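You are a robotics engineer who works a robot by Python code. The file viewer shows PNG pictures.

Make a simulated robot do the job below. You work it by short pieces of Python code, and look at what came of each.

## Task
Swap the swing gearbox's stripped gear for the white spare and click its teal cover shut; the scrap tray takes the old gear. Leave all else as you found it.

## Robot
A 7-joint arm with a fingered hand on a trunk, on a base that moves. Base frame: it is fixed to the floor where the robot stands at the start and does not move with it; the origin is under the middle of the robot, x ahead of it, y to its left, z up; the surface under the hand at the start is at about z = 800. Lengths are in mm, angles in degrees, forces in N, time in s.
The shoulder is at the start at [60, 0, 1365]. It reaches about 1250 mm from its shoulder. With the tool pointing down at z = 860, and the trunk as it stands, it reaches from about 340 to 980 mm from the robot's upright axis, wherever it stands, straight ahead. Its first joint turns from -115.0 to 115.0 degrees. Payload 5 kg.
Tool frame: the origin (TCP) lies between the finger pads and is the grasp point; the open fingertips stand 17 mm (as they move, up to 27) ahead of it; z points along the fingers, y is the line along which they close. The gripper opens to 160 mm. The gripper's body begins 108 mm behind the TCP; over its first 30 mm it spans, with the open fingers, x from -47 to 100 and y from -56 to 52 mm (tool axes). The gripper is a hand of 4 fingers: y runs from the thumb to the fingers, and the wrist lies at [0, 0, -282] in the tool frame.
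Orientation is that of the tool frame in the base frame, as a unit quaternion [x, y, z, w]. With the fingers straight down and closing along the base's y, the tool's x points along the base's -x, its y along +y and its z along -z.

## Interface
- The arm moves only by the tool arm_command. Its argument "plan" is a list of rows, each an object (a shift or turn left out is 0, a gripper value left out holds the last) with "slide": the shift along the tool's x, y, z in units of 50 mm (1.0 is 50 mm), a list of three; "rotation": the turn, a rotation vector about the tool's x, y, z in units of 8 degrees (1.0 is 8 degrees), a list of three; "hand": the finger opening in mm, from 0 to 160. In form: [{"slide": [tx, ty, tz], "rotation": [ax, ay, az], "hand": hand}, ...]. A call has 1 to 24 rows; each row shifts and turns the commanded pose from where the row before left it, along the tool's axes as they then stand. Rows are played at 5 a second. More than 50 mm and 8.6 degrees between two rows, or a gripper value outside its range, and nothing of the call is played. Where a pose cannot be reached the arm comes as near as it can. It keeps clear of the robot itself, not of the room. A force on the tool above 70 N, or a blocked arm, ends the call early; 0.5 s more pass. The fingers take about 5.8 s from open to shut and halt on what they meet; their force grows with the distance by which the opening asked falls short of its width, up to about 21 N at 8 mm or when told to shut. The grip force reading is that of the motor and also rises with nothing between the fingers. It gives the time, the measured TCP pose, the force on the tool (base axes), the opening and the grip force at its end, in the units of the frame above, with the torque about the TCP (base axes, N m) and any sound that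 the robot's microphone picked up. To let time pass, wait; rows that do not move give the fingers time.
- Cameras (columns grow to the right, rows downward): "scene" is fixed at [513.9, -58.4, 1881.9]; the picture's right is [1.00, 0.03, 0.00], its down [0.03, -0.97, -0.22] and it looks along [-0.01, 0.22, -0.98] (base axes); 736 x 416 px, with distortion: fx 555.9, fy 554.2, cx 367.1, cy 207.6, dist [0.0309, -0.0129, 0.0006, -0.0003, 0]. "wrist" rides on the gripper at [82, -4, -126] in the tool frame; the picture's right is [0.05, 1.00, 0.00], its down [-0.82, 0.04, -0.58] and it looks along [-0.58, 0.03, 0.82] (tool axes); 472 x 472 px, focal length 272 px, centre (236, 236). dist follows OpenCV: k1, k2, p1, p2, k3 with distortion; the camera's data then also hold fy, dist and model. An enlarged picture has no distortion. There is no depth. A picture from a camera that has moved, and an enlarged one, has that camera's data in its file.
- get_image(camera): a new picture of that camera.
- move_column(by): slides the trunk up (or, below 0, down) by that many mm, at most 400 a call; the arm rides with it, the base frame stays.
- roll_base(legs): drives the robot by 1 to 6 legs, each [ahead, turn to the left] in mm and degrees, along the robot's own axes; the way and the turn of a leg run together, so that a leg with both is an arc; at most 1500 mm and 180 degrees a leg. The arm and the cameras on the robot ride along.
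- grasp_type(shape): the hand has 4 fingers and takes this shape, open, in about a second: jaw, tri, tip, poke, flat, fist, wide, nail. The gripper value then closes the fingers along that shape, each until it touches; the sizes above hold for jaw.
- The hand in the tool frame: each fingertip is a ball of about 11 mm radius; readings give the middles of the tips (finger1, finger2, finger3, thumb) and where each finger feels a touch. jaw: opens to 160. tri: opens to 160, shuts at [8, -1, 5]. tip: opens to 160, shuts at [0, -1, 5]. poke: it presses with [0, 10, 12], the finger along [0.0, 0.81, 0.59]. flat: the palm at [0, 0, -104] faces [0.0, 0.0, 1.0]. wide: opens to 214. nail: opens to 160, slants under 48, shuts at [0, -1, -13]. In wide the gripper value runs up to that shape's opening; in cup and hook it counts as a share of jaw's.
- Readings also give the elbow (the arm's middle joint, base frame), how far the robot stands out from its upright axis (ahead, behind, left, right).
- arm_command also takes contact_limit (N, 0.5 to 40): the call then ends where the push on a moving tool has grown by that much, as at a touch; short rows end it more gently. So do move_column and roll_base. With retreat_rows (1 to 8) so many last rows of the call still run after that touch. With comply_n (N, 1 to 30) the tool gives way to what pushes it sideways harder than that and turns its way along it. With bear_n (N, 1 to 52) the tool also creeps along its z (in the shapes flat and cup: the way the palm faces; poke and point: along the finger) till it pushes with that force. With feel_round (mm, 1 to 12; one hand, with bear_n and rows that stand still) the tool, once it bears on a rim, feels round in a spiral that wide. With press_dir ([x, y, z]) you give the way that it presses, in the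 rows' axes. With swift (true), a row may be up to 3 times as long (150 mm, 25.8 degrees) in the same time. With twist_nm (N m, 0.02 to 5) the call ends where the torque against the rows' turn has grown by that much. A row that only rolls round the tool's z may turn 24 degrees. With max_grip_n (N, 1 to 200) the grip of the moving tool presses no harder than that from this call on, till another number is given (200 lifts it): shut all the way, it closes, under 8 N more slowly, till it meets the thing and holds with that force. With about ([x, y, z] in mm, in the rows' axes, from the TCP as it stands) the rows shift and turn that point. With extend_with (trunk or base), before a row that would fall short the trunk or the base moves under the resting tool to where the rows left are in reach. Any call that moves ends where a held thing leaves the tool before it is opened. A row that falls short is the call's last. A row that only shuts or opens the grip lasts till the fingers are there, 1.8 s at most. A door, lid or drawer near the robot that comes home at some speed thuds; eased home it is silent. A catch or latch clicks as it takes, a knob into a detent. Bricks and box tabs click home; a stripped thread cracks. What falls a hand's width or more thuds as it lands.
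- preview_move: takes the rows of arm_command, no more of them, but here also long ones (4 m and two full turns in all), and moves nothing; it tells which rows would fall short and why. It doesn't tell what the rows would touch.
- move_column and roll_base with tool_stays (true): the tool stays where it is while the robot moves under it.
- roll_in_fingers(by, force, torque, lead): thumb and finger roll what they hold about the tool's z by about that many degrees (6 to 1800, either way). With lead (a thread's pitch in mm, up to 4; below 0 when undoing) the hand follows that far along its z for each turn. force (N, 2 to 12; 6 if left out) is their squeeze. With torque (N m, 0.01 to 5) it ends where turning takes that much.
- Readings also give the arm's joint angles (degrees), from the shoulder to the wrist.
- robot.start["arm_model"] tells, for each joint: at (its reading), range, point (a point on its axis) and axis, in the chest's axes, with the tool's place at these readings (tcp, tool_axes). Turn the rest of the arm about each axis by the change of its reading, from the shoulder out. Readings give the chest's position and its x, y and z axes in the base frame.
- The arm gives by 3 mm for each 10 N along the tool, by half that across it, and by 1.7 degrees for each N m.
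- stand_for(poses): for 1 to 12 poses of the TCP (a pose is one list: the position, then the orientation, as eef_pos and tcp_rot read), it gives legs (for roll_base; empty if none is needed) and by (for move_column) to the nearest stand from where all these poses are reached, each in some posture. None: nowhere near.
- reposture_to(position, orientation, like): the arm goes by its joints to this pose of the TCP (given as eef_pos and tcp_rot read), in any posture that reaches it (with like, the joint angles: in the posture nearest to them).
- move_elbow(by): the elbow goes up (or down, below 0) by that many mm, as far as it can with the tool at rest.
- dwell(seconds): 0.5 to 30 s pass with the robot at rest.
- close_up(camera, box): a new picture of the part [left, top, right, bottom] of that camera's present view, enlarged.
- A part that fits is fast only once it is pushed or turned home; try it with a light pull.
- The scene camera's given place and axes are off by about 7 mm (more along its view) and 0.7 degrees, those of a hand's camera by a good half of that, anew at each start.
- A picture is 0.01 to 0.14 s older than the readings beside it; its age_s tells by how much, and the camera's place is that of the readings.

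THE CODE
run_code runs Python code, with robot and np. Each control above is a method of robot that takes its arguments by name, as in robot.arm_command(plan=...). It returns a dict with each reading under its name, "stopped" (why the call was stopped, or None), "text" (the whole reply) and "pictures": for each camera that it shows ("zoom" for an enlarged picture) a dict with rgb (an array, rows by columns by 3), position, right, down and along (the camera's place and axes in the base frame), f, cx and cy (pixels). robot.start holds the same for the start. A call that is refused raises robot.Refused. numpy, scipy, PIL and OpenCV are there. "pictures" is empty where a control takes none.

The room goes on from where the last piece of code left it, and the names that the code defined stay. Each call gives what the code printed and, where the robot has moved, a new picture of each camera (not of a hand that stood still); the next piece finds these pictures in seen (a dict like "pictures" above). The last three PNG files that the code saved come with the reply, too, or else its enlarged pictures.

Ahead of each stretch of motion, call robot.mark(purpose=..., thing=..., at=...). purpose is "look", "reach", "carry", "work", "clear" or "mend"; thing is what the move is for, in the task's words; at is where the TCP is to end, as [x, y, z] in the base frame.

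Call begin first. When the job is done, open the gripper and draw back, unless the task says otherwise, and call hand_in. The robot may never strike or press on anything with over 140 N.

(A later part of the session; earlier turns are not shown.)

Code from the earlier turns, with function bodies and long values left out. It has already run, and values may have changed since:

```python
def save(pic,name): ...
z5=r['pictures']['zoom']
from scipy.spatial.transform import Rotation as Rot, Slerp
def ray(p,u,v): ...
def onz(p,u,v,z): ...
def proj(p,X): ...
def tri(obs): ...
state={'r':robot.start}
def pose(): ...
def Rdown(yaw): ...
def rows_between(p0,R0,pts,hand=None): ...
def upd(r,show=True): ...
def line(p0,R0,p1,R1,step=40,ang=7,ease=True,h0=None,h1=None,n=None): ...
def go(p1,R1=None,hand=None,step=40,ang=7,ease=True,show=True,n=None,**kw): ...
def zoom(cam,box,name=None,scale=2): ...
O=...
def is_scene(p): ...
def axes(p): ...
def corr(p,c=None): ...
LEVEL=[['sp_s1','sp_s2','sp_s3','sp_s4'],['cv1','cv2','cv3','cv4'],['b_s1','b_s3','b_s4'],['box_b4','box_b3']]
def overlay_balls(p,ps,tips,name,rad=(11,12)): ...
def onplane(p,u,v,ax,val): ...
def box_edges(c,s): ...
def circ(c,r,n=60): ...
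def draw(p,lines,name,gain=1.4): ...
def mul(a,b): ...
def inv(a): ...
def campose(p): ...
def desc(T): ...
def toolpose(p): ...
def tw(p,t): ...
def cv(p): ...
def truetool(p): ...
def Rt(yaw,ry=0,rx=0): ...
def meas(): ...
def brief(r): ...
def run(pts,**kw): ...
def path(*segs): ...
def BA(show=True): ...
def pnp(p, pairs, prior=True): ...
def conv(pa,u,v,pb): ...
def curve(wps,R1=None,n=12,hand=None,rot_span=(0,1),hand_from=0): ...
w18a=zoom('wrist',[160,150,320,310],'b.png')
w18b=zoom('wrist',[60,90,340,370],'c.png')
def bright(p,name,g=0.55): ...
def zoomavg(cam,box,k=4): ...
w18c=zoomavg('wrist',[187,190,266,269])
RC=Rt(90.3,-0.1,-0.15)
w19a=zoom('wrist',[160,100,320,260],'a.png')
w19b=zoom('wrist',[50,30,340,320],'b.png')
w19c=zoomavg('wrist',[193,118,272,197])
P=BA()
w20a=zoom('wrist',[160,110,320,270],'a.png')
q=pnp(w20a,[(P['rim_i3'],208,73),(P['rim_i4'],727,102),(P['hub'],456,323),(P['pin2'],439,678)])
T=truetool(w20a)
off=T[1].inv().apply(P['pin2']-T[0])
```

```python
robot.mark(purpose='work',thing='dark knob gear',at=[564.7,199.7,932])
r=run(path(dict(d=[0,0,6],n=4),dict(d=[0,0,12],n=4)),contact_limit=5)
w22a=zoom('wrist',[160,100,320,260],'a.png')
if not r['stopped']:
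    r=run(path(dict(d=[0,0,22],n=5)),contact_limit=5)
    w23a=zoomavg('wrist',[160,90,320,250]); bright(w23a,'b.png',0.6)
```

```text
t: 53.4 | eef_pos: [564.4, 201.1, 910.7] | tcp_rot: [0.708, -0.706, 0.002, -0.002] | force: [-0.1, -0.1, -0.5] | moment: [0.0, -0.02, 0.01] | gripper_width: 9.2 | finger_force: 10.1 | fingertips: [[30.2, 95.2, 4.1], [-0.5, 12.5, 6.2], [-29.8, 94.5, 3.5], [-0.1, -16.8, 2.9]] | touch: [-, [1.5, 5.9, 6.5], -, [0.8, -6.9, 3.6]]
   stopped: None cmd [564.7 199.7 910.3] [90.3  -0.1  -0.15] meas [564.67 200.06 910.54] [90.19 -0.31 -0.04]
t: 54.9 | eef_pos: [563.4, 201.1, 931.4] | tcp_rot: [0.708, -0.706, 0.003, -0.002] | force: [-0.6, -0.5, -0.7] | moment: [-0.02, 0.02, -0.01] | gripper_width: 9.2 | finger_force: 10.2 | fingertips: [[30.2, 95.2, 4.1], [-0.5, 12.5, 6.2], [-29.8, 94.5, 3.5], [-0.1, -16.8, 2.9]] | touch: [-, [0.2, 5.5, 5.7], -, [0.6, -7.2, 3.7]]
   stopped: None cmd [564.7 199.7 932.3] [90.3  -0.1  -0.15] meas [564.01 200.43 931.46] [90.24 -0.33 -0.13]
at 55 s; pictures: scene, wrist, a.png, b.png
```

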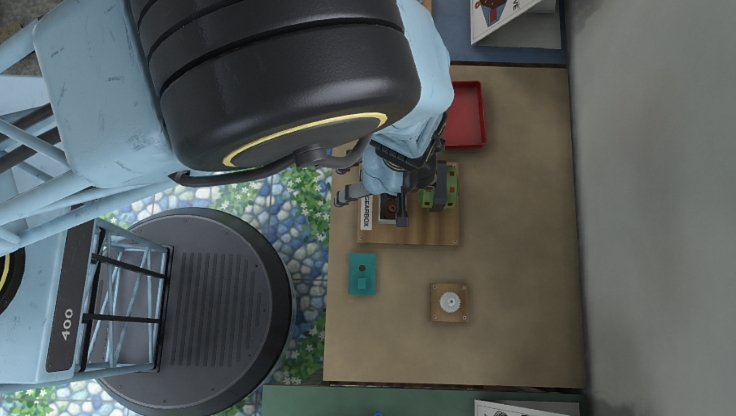

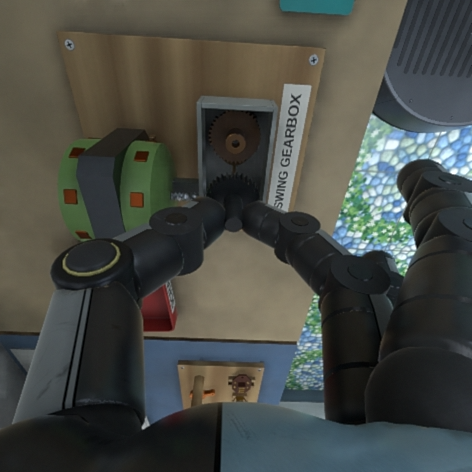

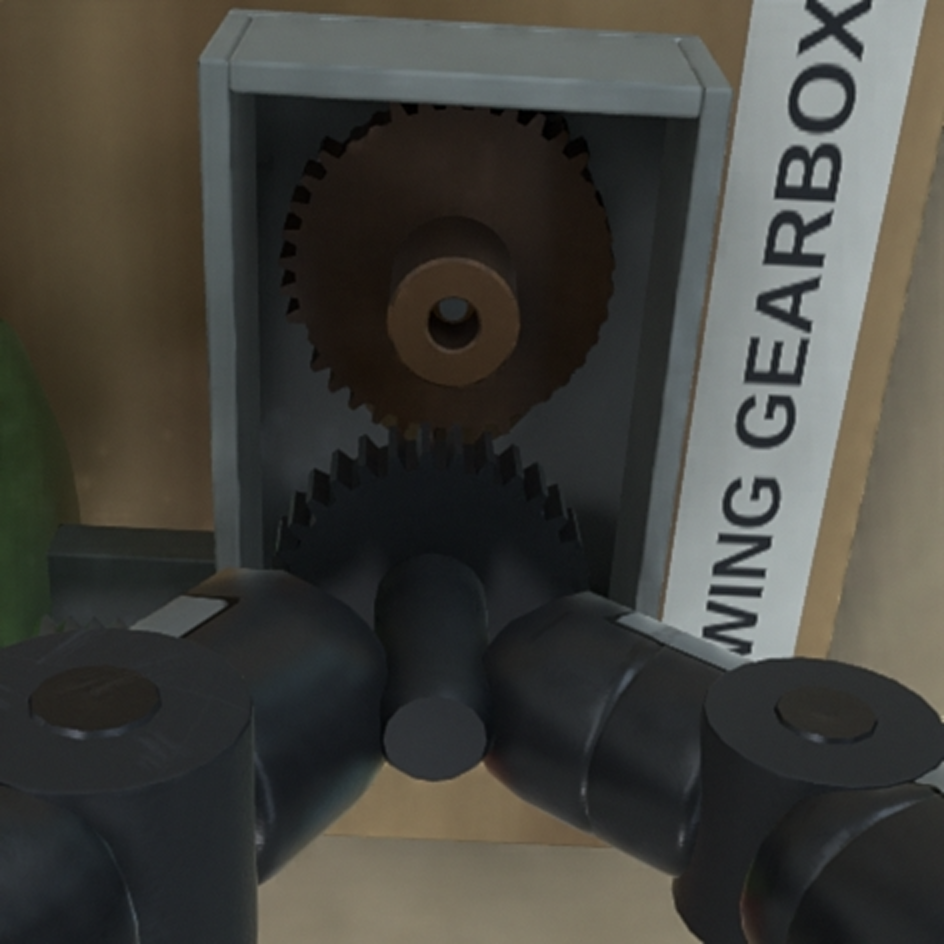

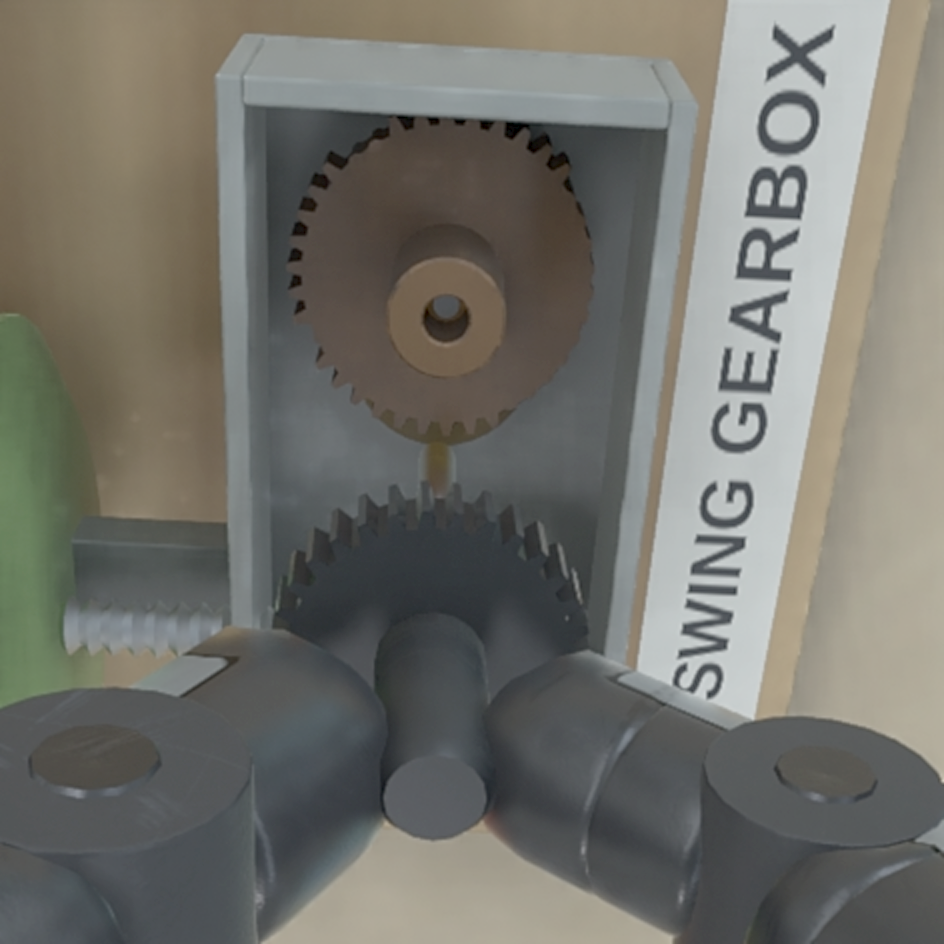

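```python
robot.mark(purpose='carry',thing='dark knob gear',at=[560,325,845])
pts=curve([[564.7,199.7,965],[563,260,945],[560,330,950],[560,325,905],[560,325,858]],n=13)
print(np.array([p[0] for p in pts]))
r=run(pts)
w24a=zoom('wrist',[160,110,320,270],'a.png')
if not r['stopped']:
    r=run(path(dict(d=[0,0,-10],n=3),dict(d=[0,0,-9],n=10)),contact_limit=2)
    w25a=zoom('wrist',[160,110,320,270],'b.png')
```

```text
[[564.67 200.71 938.25]
 [564.38 210.08 946.71]
 [563.83 227.1  949.61]
 [563.23 244.42 948.97]
 [562.62 261.56 946.37]
 [561.99 278.31 941.91]
 [561.37 294.23 935.08]
 [560.79 308.22 924.92]
 [560.35 318.29 910.89]
 [560.11 323.38 894.36]
 [560.02 324.93 877.09]
 [560.   325.02 864.07]
 [560.   325.   858.  ]]
t: 58.0 | eef_pos: [560.3, 325.8, 858.9] | tcp_rot: [0.709, -0.705, -0.001, -0.002] | force: [-0.8, 0.6, -0.2] | moment: [-0.01, 0.0, 0.0] | gripper_width: 9.2 | finger_force: 9.8 | fingertips: [[30.2, 95.2, 4.1], [-0.5, 12.5, 6.2], [-29.8, 94.5, 3.5], [-0.1, -16.8, 2.9]] | touch: [-, [1.0, 4.9, 5.6], -, [0.8, -7.5, 3.8]]
   stopped: None cmd [560. 325. 858.] [90.3  -0.1  -0.15] meas [560.92 325.31 858.79] [90.34 -0.12  0.22]
t: 60.9 | eef_pos: [560.6, 325.7, 842.6] | tcp_rot: [0.709, -0.705, -0.001, -0.002] | force: [1.0, 0.7, 1.3] | moment: [0.02, -0.01, 0.04] | gripper_width: 9.7 | finger_force: 9.8 | fingertips: [[30.2, 95.2, 4.1], [-0.5, 12.5, 6.2], [-29.8, 94.5, 3.5], [-0.1, -16.8, 2.9]] | touch: [-, [0.9, 5.6, 6.8], -, [0.4, -7.2, 4.1]] | stopped in row 12: the force on the tool changed by as much as was asked; the commanded pose now lies on the row's line, as far along as the tool got
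   stopped: stopped in row 12: the force on the tool changed by as much as was asked; the commanded pose now lies on the row's line, as far along as the tool got cmd [560.65 325.54 843.24] [90.26 -0.08  0.26] meas [560.65 325.54 843.24] [90.26 -0.08  0.26]
at 61 s; pictures: scene, wrist, a.png, b.png
```

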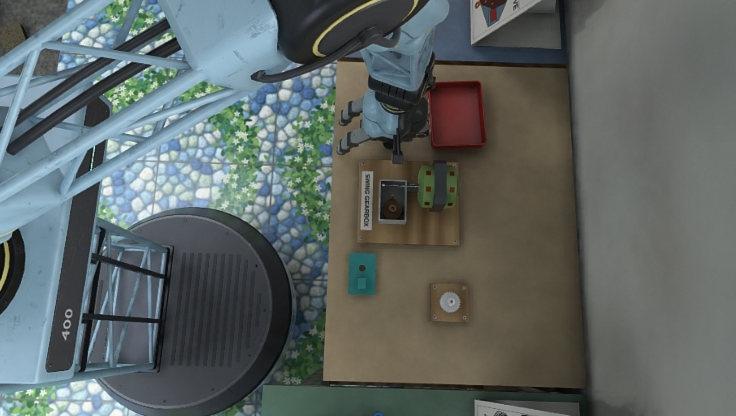

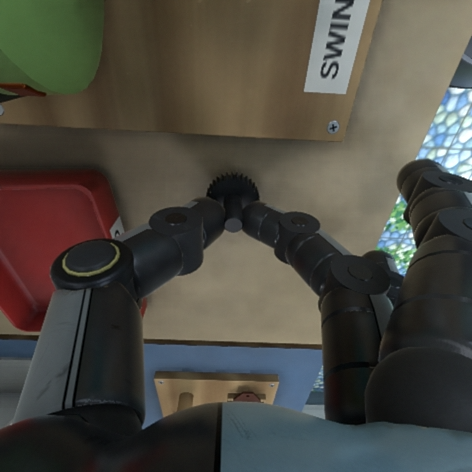

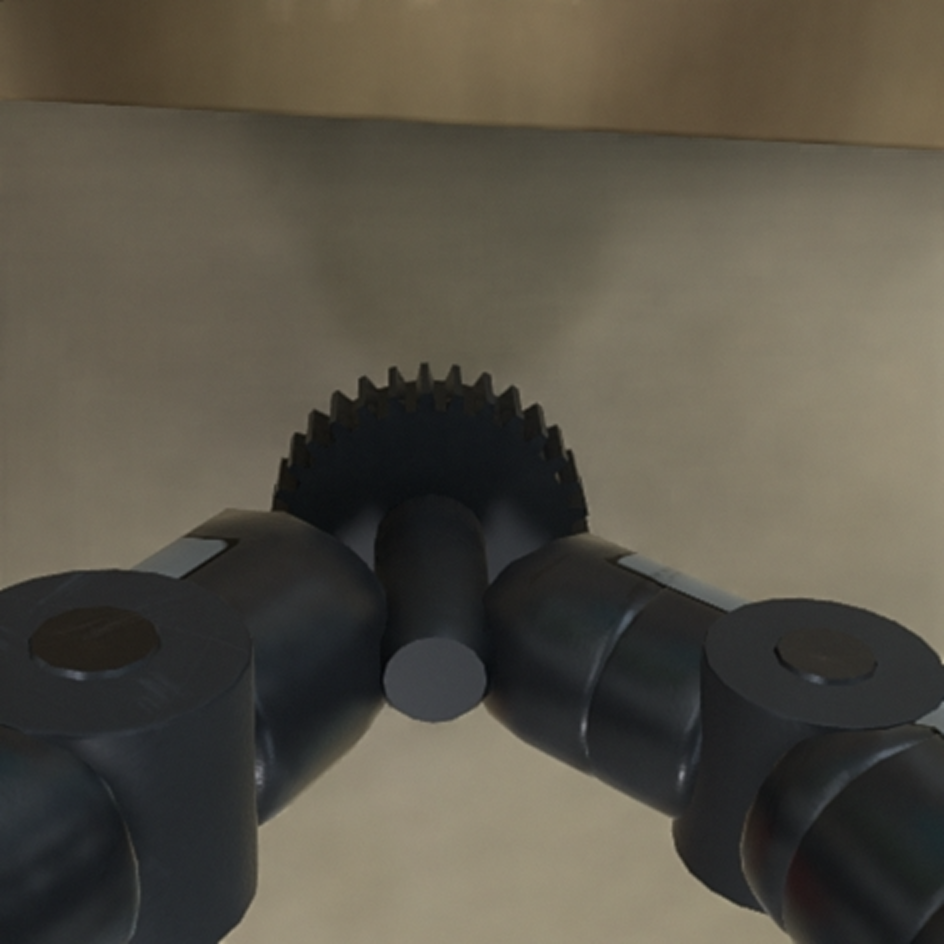

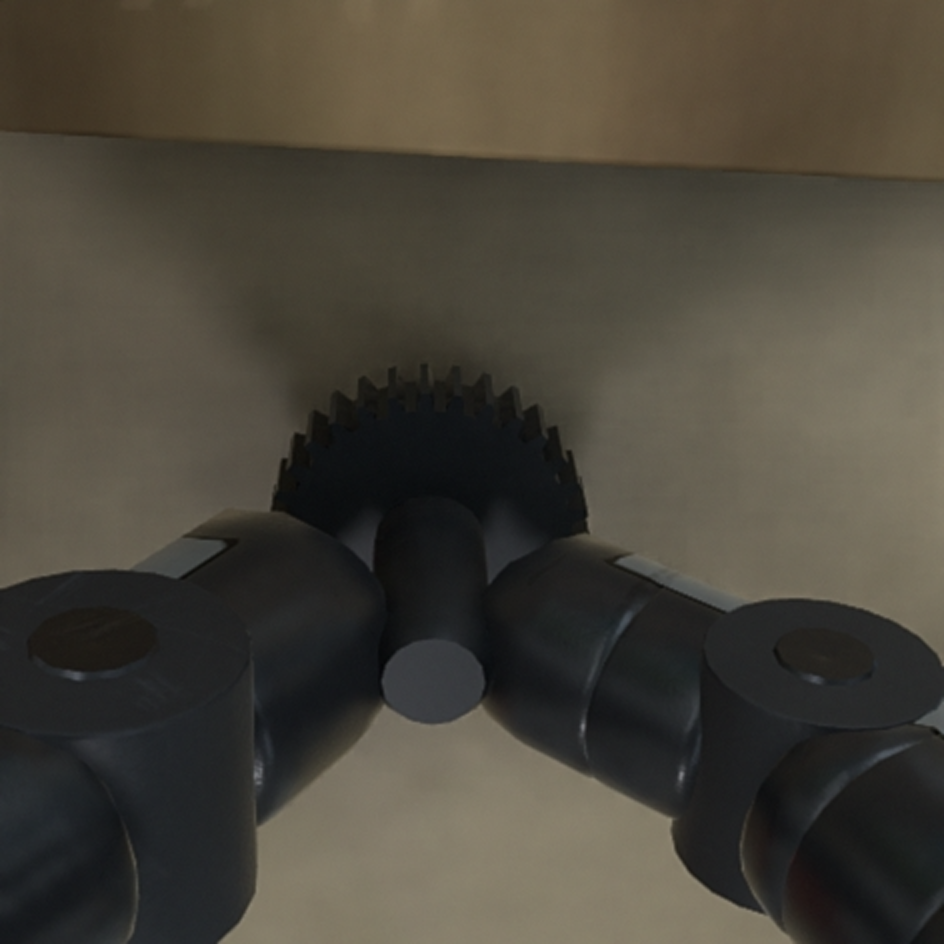

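```python
knob_park_cmd=state['cmd']
robot.mark(purpose='clear',thing='dark knob gear',at=[560.6,325.5,843])
r=run(path(dict(hand=20,n=1)))
w26a=zoom('wrist',[160,110,320,270],'a.png')
s26=zoomavg('scene',[350,167,436,236]); bright(s26,'b.png',0.6)
w26b=zoomavg('wrist',[0,0,472,472]); bright(w26b,'c.png',0.55)
```

```text
t: 62.4 | eef_pos: [560.6, 325.6, 842.3] | tcp_rot: [0.709, -0.705, -0.001, -0.002] | force: [-0.2, -0.2, 0.6] | mean force: [-0.01, -0.1, 0.62] | moment: [0.03, -0.02, -0.01] | gripper_width: 20.5 | finger_force: 0.1 | fingertips: [[30.0, 120.6, -10.1], [0.7, 19.7, 6.3], [-30.3, 118.3, -9.0], [0.4, -22.3, 4.3]]
   stopped: None cmd [560.65 325.54 843.24] [90.26 -0.08  0.26] meas [560.58 325.49 842.94] [90.26 -0.07  0.26]
at 62 s; pictures: scene, wrist, a.png, b.png, c.png
```

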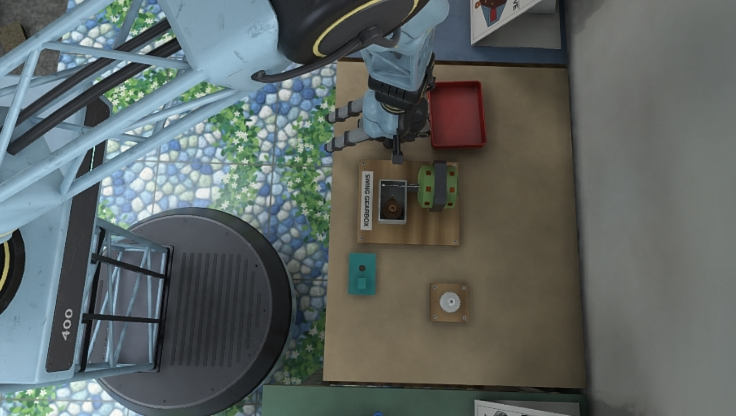

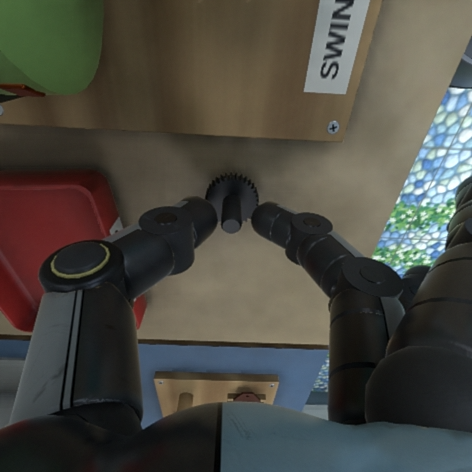

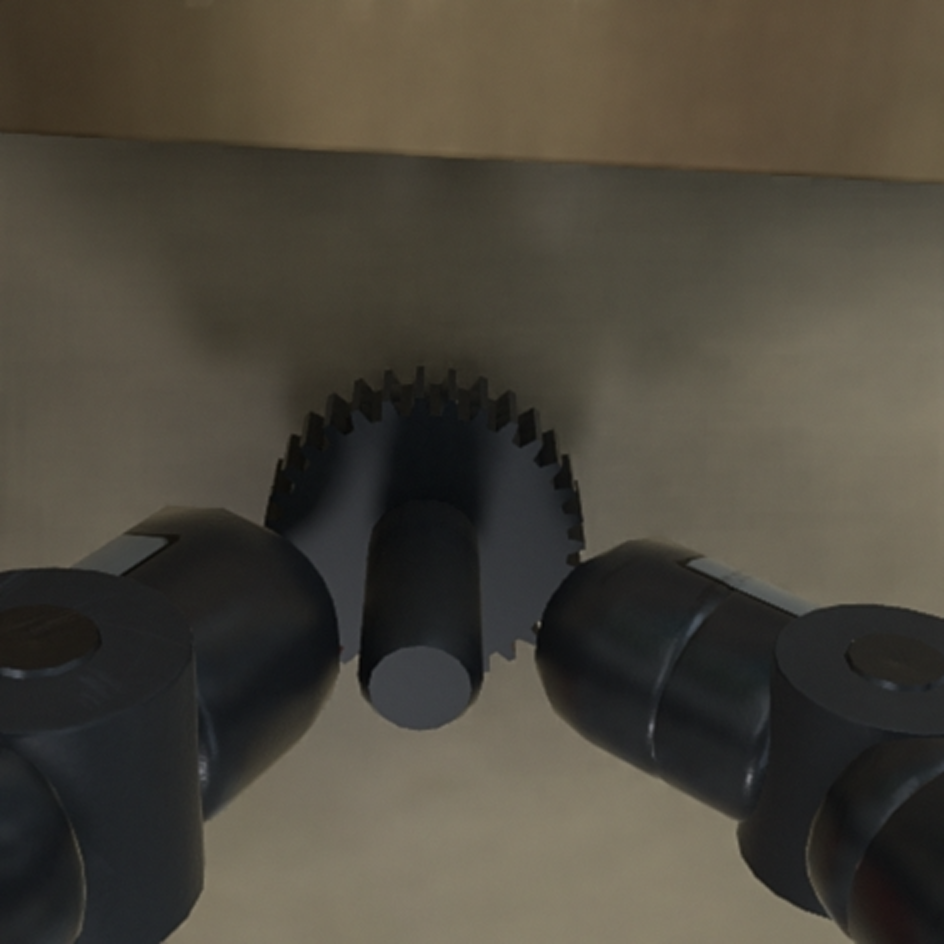

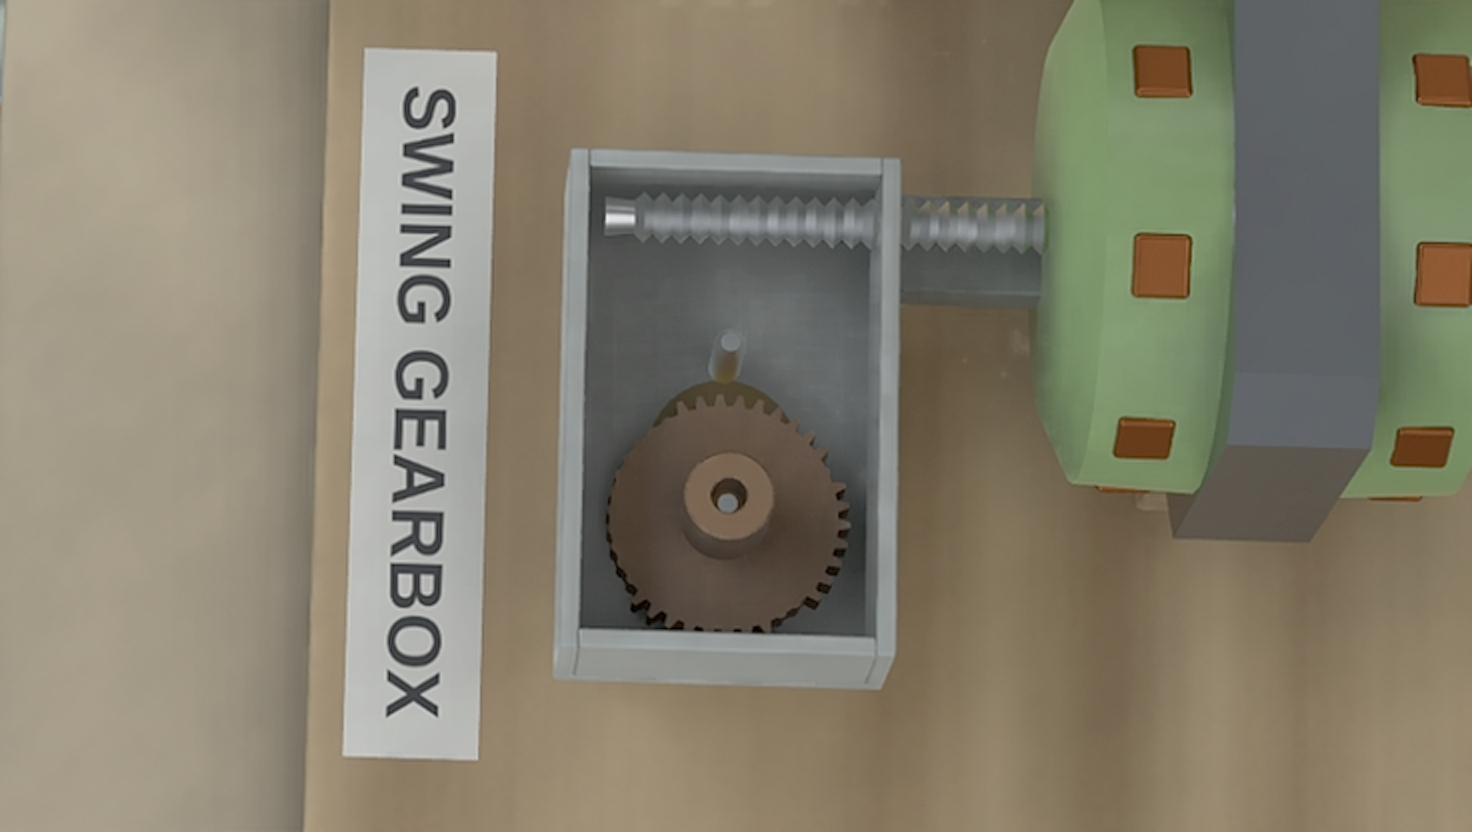

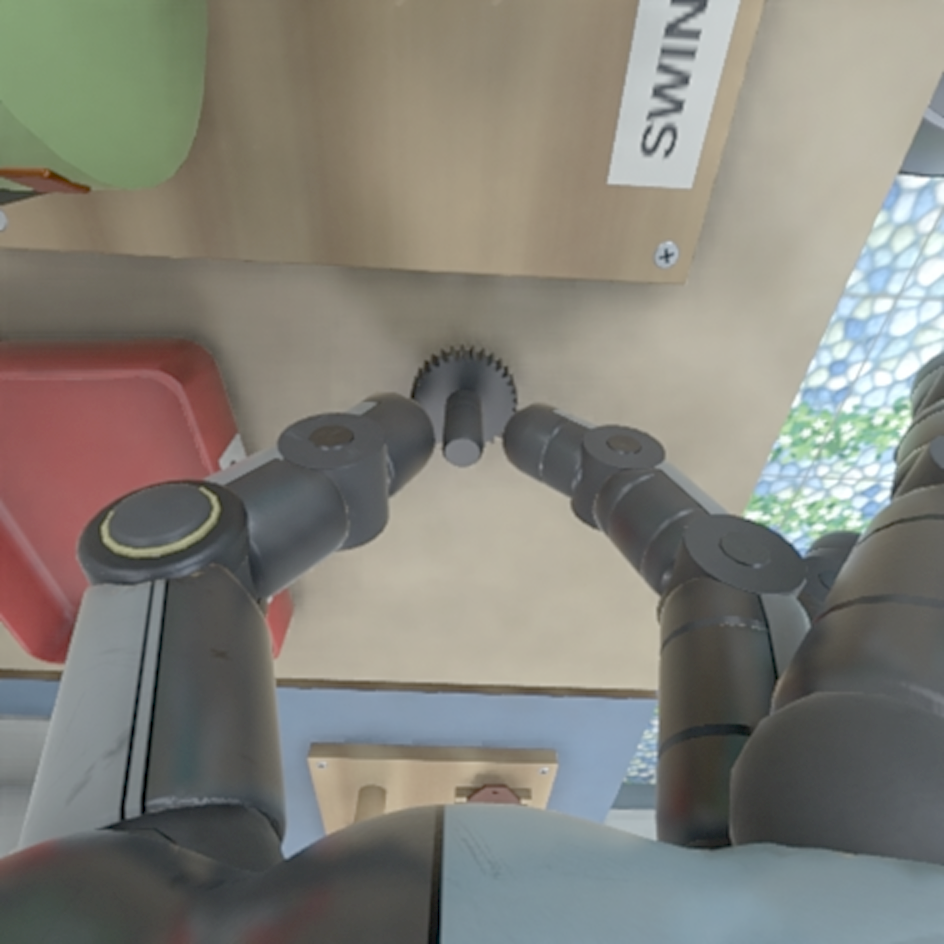

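```python
q=cv(s26); print('axle2 top',onplane(q,731,341,1,199.7),'axle1 top',onplane(q,728,502,1,173.7),'hub',onplane(q,729,496,1,173.7),'ax2 base',onplane(q,724,367,1,199.7))
print('rim',[onz(q,u,v,871.7) for u,v in ((589,167),(881,174),(875,638),(580,628))],'worm',onz(q,740,221,861))
def toolcam(p):
    T=toolpose(p); q=corr(p); Ri=T[1].inv(); q=dict(q); q['position']=Ri.apply(q['position']-T[0])
    for k in('right','down','along'): q[k]=Ri.apply(q[k])
    return q
tc=toolcam(w26a)
for x in (13,15,17): print(x,'thumb dip',onplane(tc,38,640,0,x),'finger dip',onplane(tc,892,658,0,x))
for x in (5,6,7,8,9): print(x,'th nail',onplane(tc,170,507,0,x),onplane(tc,222,508,0,x),'f nail',onplane(tc,655,540,0,x))
tb=toolcam(w26b)
for x in (13,15,17,19): print(x,'th mcp',onplane(tb,160,520,0,x),'f pip',onplane(tb,745,546,0,x))
a=zoomavg('wrist',[160,180,230,250]); bright(a,'a.png',0.5)
b=zoomavg('wrist',[240,180,310,250]); bright(b,'b.png',0.5)
```

```text
axle2 top [565.39 199.7  863.27] axle1 top [565.47 173.7  863.56] hub [565.38 173.7  867.83] ax2 base [565.26 199.7  846.06]
rim [array([542.09, 224.9 , 871.7 ]), array([587.89, 225.37, 871.7 ]), array([588.2 , 151.15, 871.7 ]), array([542.64, 151.16, 871.7 ])] worm [566.51 219.86 861.  ]
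13 thumb dip [ 13.   -33.61 -17.  ] finger dip [ 13.    37.15 -14.19]
15 thumb dip [ 15.   -32.76 -20.15] finger dip [ 15.    35.98 -17.42]
17 thumb dip [ 17.   -31.92 -23.3 ] finger dip [ 17.    34.82 -20.66]
5 th nail [  5.   -28.85  22.56] [  5.   -23.47  22.85] f nail [ 5.   21.78 20.03]
6 th nail [  6.   -28.53  20.64] [  6.   -23.22  20.93] f nail [ 6.   21.45 18.14]
7 th nail [  7.   -28.21  18.72] [  7.   -22.97  19.01] f nail [ 7.   21.12 16.25]
8 th nail [  8.   -27.89  16.8 ] [  8.   -22.72  17.08] f nail [ 8.   20.8  14.37]
9 th nail [  9.   -27.57  14.88] [  9.   -22.47  15.16] f nail [ 9.   20.47 12.48]
13 th mcp [ 13.   -59.71 -49.03] f pip [ 13.    53.02 -50.28]
15 th mcp [ 15.   -58.13 -51.27] f pip [ 15.    51.4  -52.48]
17 th mcp [ 17.   -56.54 -53.52] f pip [ 17.    49.78 -54.69]
19 th mcp [ 19.   -54.95 -55.76] f pip [ 19.    48.17 -56.9 ]
at 62 s; pictures: a.png, b.png
```

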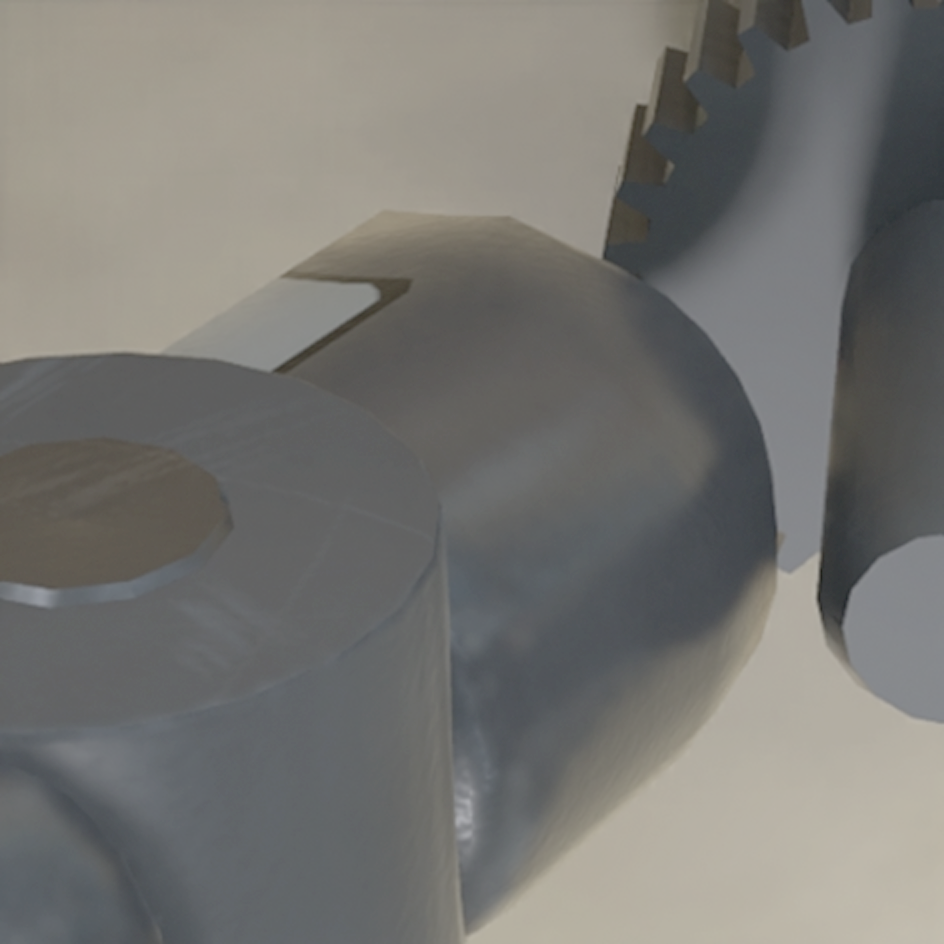

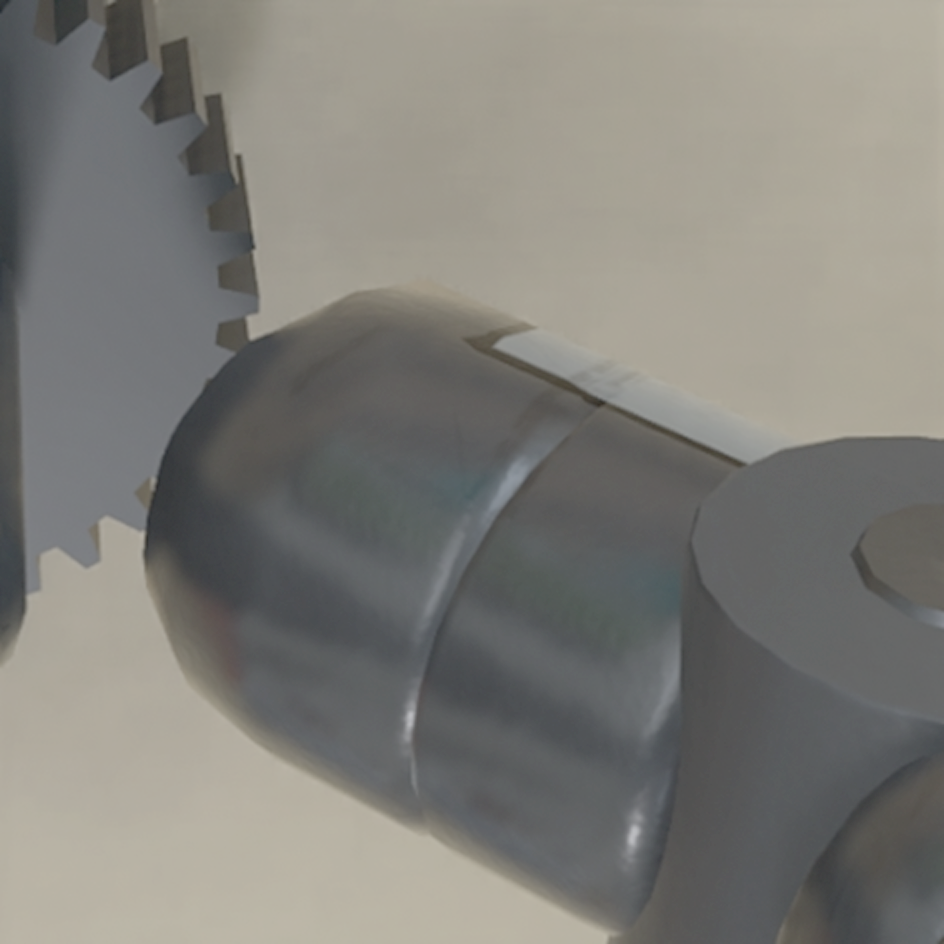

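```python
from scipy.optimize import minimize
from scipy.spatial import ConvexHull
# frame: hub axis at origin, z=0 at rim
def fib(n):
    i=np.arange(n)+.5;ph=np.arccos(1-2*i/n);th=np.pi*(1+5**.5)*i
    return np.c_[np.cos(th)*np.sin(ph),np.sin(th)*np.sin(ph),np.cos(ph)]
def digit(r,s,sgn,al,do,w):
    s=np.radians(s); d=np.array([0,-sgn*np.sin(s),np.cos(s)]); n=np.array([0,sgn*np.cos(s),np.sin(s)])
    pts=np.vstack([fib(500)*r,fib(200)*r-26*d,[al*d+do*n+[w,0,0],al*d+do*n-[w,0,0],(al-2)*d+(do+2)*n+[w,0,0],(al-2)*d+(do+2)*n-[w,0,0]]])
    H=ConvexHull(pts); return H.equations,pts[H.vertices]
FI=digit(11,40,1,11.2,8.5,6);TH=digit(13,25,-1,12.7,8.9,7)
g=np.arange(-23,52,.7)
rim=np.vstack([np.c_[np.full_like(g,23),g,0*g],np.c_[np.full_like(g,-23),g,0*g],np.c_[g[g<23],np.full((g<23).sum(),-22.5),0*g[g<23]]])
ax2=np.vstack([circ([0,26,-7.5],1.6,12)]+[circ([0,26,z],2.5,12) for z in(-9,-12,-15,-18)])
OB=np.vstack([rim,ax2]);ZH=-1.9
hubp=np.vstack([circ([0,0,ZH-z],7,72) for z in(0,2,4)])
def sd(D,c,R,pts):
    l=R.inv().apply(pts-c); m=l@D[0][:,:3].T+D[0][:,3]; k=m.max(1); i=k.argmin(); return k[i],R.apply(D[0][m[i].argmax(),:3]),pts[i]
def wallpen(D,c,R):
    v=R.apply(D[1])+c; return np.max([np.minimum(23-abs(v[:,0]),v[:,1]+22.5),v[:,2]],0).min()
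def Rh(yaw,roll,pitch): return Rdown(yaw)*Rot.from_euler('XY',[roll,pitch],degrees=True)
def place(R,z,gap=0):
    # closing line through the hub axis; slide each digit until it touches the hub
    from scipy.optimize import brentq
    p=np.array([0,0,z])-R.apply([0,0,4.8]); out=[]
    for D,sg,zz in((FI,1,5.8),(TH,-1,3.7)):
        f=lambda y: sd(D,p+R.apply([0,sg*y,zz]),R,hubp)[0]-gap
        y=brentq(f,6,30,xtol=.02); c=p+R.apply([0,sg*y,zz]); _,n,pt=sd(D,c,R,hubp)
        near=OB[np.linalg.norm(OB-c,axis=1)<24]
        out.append((y,np.degrees(np.arcsin(-n[2])),min(sd(D,c,R,near)[0],wallpen(D,c,R)),c))
    return p,out
def lowest(R,pen=0.5):
    lo,hi=-4,9
    for i in range(7):
        z=(lo+hi)/2; p,o=place(R,z)
        if min(o[0][2],o[1][2])<-pen: lo=z
        else: hi=z
    return hi,place(R,hi)
import time;t0=time.time();res=[]
for yaw in (135,142,150,158):
  for roll in (0,-5,-10,-15):
    for pitch in (-30,-15,0,15,30):
        z,(p,o)=lowest(Rh(yaw,roll,pitch)); res.append([yaw,roll,pitch,z,o[0][1],o[1][1],o[0][2],o[1][2],o[0][3][2],o[1][3][2]])
res=np.array(res); print(time.time()-t0); print(res[np.argsort(res[:,4:6].max(1))][:16]); print(res[(res[:,1]==0)&(res[:,2]==0)])
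print(lowest(Rh(90,0,0)))
```

```text
1.5535075664520264
[[142.    -5.     0.     4.84  36.74  27.96  -0.15  -0.44   5.18   4.34]
 [135.     0.     0.     5.24  31.75  36.86   0.13  -0.5    4.24   6.34]
 [135.     0.   -30.     5.65  36.63  39.1    0.39  -0.42   4.78   6.6 ]
 [142.     0.   -30.     5.95  40.07  39.1   -0.43   1.05   5.09   6.91]
 [142.    -5.    15.     4.84  41.79  29.85  -0.31  -0.47   5.21   4.29]
 [150.   -10.    30.     4.23  42.31  18.39  -0.41   0.46   5.93   1.77]
 [135.     0.   -15.     5.24  34.86  42.35   0.11  -0.48   4.28   6.3 ]
 [142.     0.   -15.     5.95  42.04  42.35  -0.4    1.21   4.99   7.02]
 [142.     0.    30.     5.95  41.82  43.23  -0.46  -0.44   5.09   6.91]
 [150.   -10.    15.     4.33  43.68  17.08  -0.48   0.7    5.93   2.  ]
 [158.   -10.    30.     4.33  44.05  20.9   -0.42  -0.11   6.02   1.88]
 [150.    -5.   -15.     5.45  44.25  33.57  -0.41   1.21   5.77   4.94]
 [142.    -5.   -15.     5.34  44.25  33.57   0.59  -0.47   5.68   4.83]
 [150.    -5.   -30.     5.24  45.07  34.11  -0.46   0.25   5.68   4.61]
 [135.     0.    15.     5.85  36.79  45.87   0.52  -0.46   4.89   6.91]
 [142.     0.    15.     5.95  36.79  45.87  -0.48   0.96   4.99   7.02]]
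[[135.     0.     0.     5.24  31.75  36.86   0.13  -0.5    4.24   6.34]
 [142.     0.     0.     5.95  42.35  48.36  -0.46   1.55   4.95   7.05]
 [150.     0.     0.     6.77  42.35  48.7   -0.49   3.32   5.77   7.87]
 [158.     0.     0.     7.27  46.27  48.7   -0.43   3.44   6.27   8.37]]
(7.8828125, (array([ 0.  ,  0.  , 12.68]), [(13.659619507627337, np.float64(48.655529511207135), np.float64(0.5579431649637989), array([-13.66,   0.  ,   6.88])), (14.005474336933602, np.float64(57.938810323650124), np.float64(-0.37830459921434034), array([14.01, -0.  ,  8.98]))]))
at 62 s; pictures: none, as the robot has not moved
```

```python
from scipy.optimize import brentq, differential_evolution
hubp=np.vstack([circ([0,0,ZH],7,120)]+[circ([0,0,ZH-z],7,48) for z in(1,2,3,4,5,6,7.5,9)])
def contact(D,c,R,r):
    near=hubp[np.linalg.norm(hubp-c,axis=1)<r+8]
    if len(near)==0: return 5,None,None
    return sd(D,c,R,near)
def motor_clear(p,R):
    pts=np.array([[x,y,z] for (y,z) in ((-33,-19),(-45,-35),(-58,-51),(-52,-80)) for x in(-8,0,8)]); W=R.apply(pts)+p+[565.3,173.7,871.7]
    rad=np.hypot(W[:,1]-220,W[:,2]-861); xs=np.linspace(613,690,40); rs=np.interp(xs,[613,615,620,625,690],[0,20,36,40,44])
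    d=np.hypot(W[:,0:1]-xs,np.maximum(rad[:,None]-rs,0)).min(); return d-17
def evalg(x,comp=2.0,gap=0.0,full=False):
    yaw,roll,pitch,off,z=x; R=Rh(yaw,roll,pitch); p=np.array([0,0,z])+R.apply([off,0,-4.8]); cl=[];ns=[];ps=[];ys=[];cs=[]
    for D,sg,zz,r_ in((FI,1,5.8,11),(TH,-1,3.7,13)):
        f=lambda y: contact(D,p+R.apply([0,sg*y,zz]),R,r_)[0]
        yy=np.arange(26,3,-2.); y0=y1=None; prev=28
        for y in yy:
            v=f(y)
            if y0 is None and v<gap: y0=brentq(lambda t:f(t)-gap,y,prev,xtol=.05)
            if v<-comp: y1=brentq(lambda t:f(t)+comp,y,prev,xtol=.05);break
            prev=y
        if y1 is None: return (120+z,) if full else 120+z
        c=p+R.apply([0,sg*y0,zz]); near=OB[np.linalg.norm(OB-c,axis=1)<26]
        cl.append(min(sd(D,c,R,near)[0],wallpen(D,c,R),(R.apply(D[1])+c)[:,2].min()+19.3)); cs.append(c)
        c=p+R.apply([0,sg*y1,zz]); _,n,pt=contact(D,c,R,r_); ns.append(n);ps.append(pt);ys.append((y0,y1))
    L=ps[1]-ps[0];L/=np.linalg.norm(L)+1e-9; a=[np.degrees(np.arccos(np.clip(ns[0]@L,-1,1))),np.degrees(np.arccos(np.clip(-ns[1]@L,-1,1)))]
    mc=motor_clear(p,R)
    if full: return np.round(a,1),np.round(cl,2),np.round(ys,1),round(mc,1),np.round(cs,1),np.round(ps,1)
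    return max(a)+40*max(0,-0.5-min(cl))+5*max(0,3-mc)
t0=time.time()
for b in ((130,165),(10,50)):
  for pm in (1,35):
    s=differential_evolution(evalg,[b,(-35,35),(-pm,pm),(-5,5),(-3,7)],popsize=8,maxiter=22,seed=1,polish=False)
    print(s.x,s.fun,*evalg(s.x,full=True),time.time()-t0)
```

```text
[142.26  -5.63   0.1   -2.51   2.55] 28.829790406853245 [28.4 24.3] [-0.51  0.06] [[16.5 14.3]
 [19.3 17. ]] 8.1 [[-12.1 -11.5   3.2]
 [  9.8  16.8   1.8]] [[-5.3 -4.6 -1.9]
 [ 3.4  6.1 -1.9]] 5.621616840362549
[142.07  -3.49  20.81  -2.96   4.23] 30.123455809603286 [30.1 23.5] [-0.35  1.18] [[16.4 14.2]
 [18.7 16.4]] 19.3 [[-12.  -11.5   3.2]
 [  9.   16.7   3.1]] [[-5.3 -4.6 -1.9]
 [ 2.8  6.4 -1.9]] 11.185675859451294
[45.62 -1.17 -0.91 -0.14  5.9 ] 47.532780233134446 [47.5 47.3] [ 1.48 -0.45] [[15.3 12.6]
 [16.7 13.7]] 29.7 [[-10.9  10.8   5.2]
 [ 12.1 -11.6   6.7]] [[-4.8  5.1 -1.9]
 [ 4.9 -5.  -1.9]] 17.180715322494507
[31.56  0.45  6.88 -4.28  6.01] 48.42313087489557 [44.5 48.4] [ 3.45 -0.3 ] [[15.4 12.8]
 [16.1 13.1]] 30.5 [[ -4.6  15.3   4.4]
 [ 12.1 -11.4   6.7]] [[-1.9  6.7 -1.9]
 [ 5.6 -4.1 -1.9]] 23.20169687271118
at 62 s; pictures: none, as the robot has not moved
```

```python
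t0=time.time()
for b in ([(138,175),(-35,-12),(-10,50),(-6,4),(-3,5)],[(136,152),(-12,0),(-15,25),(-5,0),(0,4.5)]):
    s=differential_evolution(evalg,b,popsize=10,maxiter=45,seed=2,polish=False)
    print(s.x,s.fun,*evalg(s.x,full=True),time.time()-t0)
for x in ([142,-6,0,-2.5,2.5],[142,-6,0,-2.5,1.5],[142,-6,0,-2.5,0.5],[144,-7,5,-3,2],[144,-7,5,-3,0.5]): print(x,*[np.ravel(v) for v in evalg(x,full=True)])
p0,R0=state['cmd']
print(robot.preview_move(plan=rows_between(p0,R0,[([560,325,920],R0),([565,174,915],Rh(143,-6,0)),([565,174,878],Rh(143,-6,0)),([565,174,950],Rh(143,-6,0)),([695,385,940],Rh(143,-6,0)),([695,385,835],Rh(143,-6,0))]))['text'])
q=corr(z5); print([onz(q,u,v,830) for u,v in((222,57),(465,47),(492,340),(240,352))],[onz(q,u,v,802) for u,v in((235,90),(445,82))])
```

```text
[140.42 -12.    30.81  -2.82   2.01] 27.82738306577786 [27.8 14.8] [-0.47 -0.29] [[16.5 14.4]
 [20.3 18.2]] 16.7 [[-12.  -11.6   3.2]
 [ 10.3  17.1  -2.7]] [[-5.3 -4.6 -1.9]
 [ 3.8  5.9 -1.9]] 14.250118255615234
[143.29  -4.1    3.02  -3.18   2.98] 26.531427244587157 [26.5 26.3] [-0.48  1.28] [[16.5 14.2]
 [18.9 16.6]] 11.8 [[-12.4 -11.4   3. ]
 [  8.7  17.1   2.6]] [[-5.5 -4.3 -1.9]
 [ 3.1  6.3 -1.9]] 27.599223613739014
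[142, -6, 0, -2.5, 2.5] [28.8 23.8] [-0.4  -0.13] [16.5 14.3 19.3 17.1] [7.6] [-12.1 -11.4   3.2   9.9  16.8   1.6] [-5.3 -4.6 -1.9  3.4  6.1 -1.9]
[142, -6, 0, -2.5, 1.5] [27.3 14.2] [-1.16 -0.62] [16.9 14.8 19.6 17.4] [7.2] [-12.4 -11.8   2.3  10.1  17.    0.5] [-5.  -4.9 -1.9  3.4  6.1 -1.9]
[142, -6, 0, -2.5, 0.5] [21.9 14.7] [-1.83 -1.06] [17.3 15.2 19.7 17.6] [6.7] [-12.6 -12.1   1.3  10.2  17.1  -0.5] [-5.3 -4.6 -1.9  3.1  6.3 -1.9]
[144, -7, 5, -3, 2] [29.8 13.6] [-0.81  0.28] [16.6 14.4 19.5 17.4] [10.5] [-12.1 -11.8   2.8   9.   17.6   0.4] [-5.  -4.9 -1.9  3.1  6.3 -1.9]
[144, -7, 5, -3, 0.5] [22.2 14.6] [-1.8  -0.49] [17.2 15.1 19.7 17.7] [9.9] [-12.5 -12.2   1.3   9.1  17.7  -1.1] [-5.3 -4.6 -1.9  2.8  6.4 -1.9]
every row is in reach
fingertips at the last pose, as now bent (base frame): [[647.0, 273.0, 858.0], [682.0, 369.0, 831.0], [600.0, 310.0, 856.0], [707.0, 402.0, 828.0]]
[array([634.84, 449.11, 830.  ]), array([742.96, 458.  , 830.  ]), array([752.84, 321.15, 830.  ]), array([643.66, 311.74, 830.  ])] [array([644.14, 446.58, 802.  ]), array([739.75, 454.09, 802.  ])]
at 62 s; pictures: scene, wrist
```

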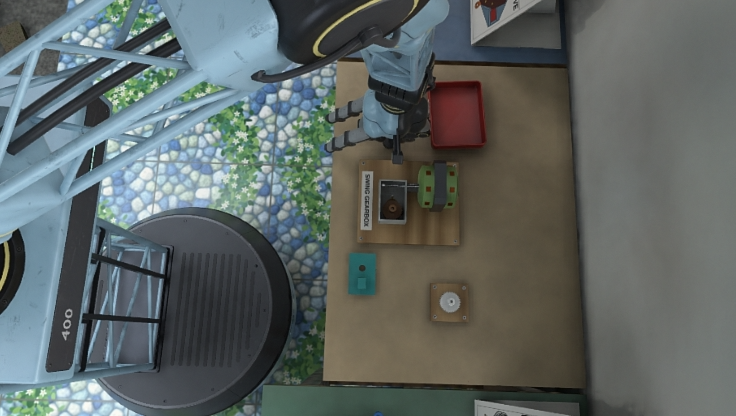

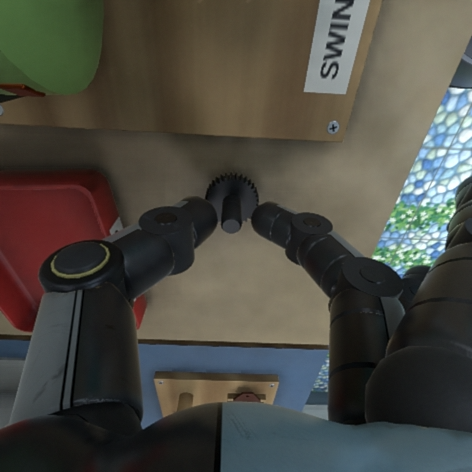

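```python
HUB=np.array([565.33,173.7,871.7])
RG=Rh(143,-6,4)
def gpose(z,off=-2.8): return HUB+[0,0,z]+RG.apply([off,-0.3,-4.8])
print(gpose(1.5))
robot.mark(purpose='reach',thing='stripped gear',at=list(map(float,gpose(1.5))))
c0=state['cmd']
up=path(dict(d=[0,0,8],n=1),dict(d=[0,0,18],n=1))
state['cmd']=(up[-1][0],up[-1][1])
pts=up+curve([[560.6,325,935],[562,260,940],list(gpose(1.5)+[0,0,60]),list(gpose(1.5)+[0,0,24])],R1=RG,n=11,hand=13)
state['cmd']=c0
r=run(pts)
w27a=zoomavg('wrist',[150,110,320,280]); bright(w27a,'a.png',0.7)
w27b=zoom('wrist',[0,0,472,472],'b.png')
```

```text
[563.3  176.2  877.74]
t: 65.5 | eef_pos: [562.8, 175.3, 901.5] | tcp_rot: [0.947, -0.315, 0.015, 0.064] | force: [-0.1, 0.5, -0.2] | moment: [-0.02, -0.04, 0.0] | gripper_width: 14.5 | finger_force: 0.0 | fingertips: [[30.5, 124.3, -14.4], [-0.4, 16.7, 5.9], [-30.8, 124.4, -14.8], [-0.4, -19.2, 4.1]]
   stopped: None cmd [563.3  176.2  901.74] [143.24   0.4   -7.2 ] meas [562.26 174.8  901.64] [143.22   0.7   -7.49]
at 65 s; pictures: scene, wrist, a.png, b.png
```

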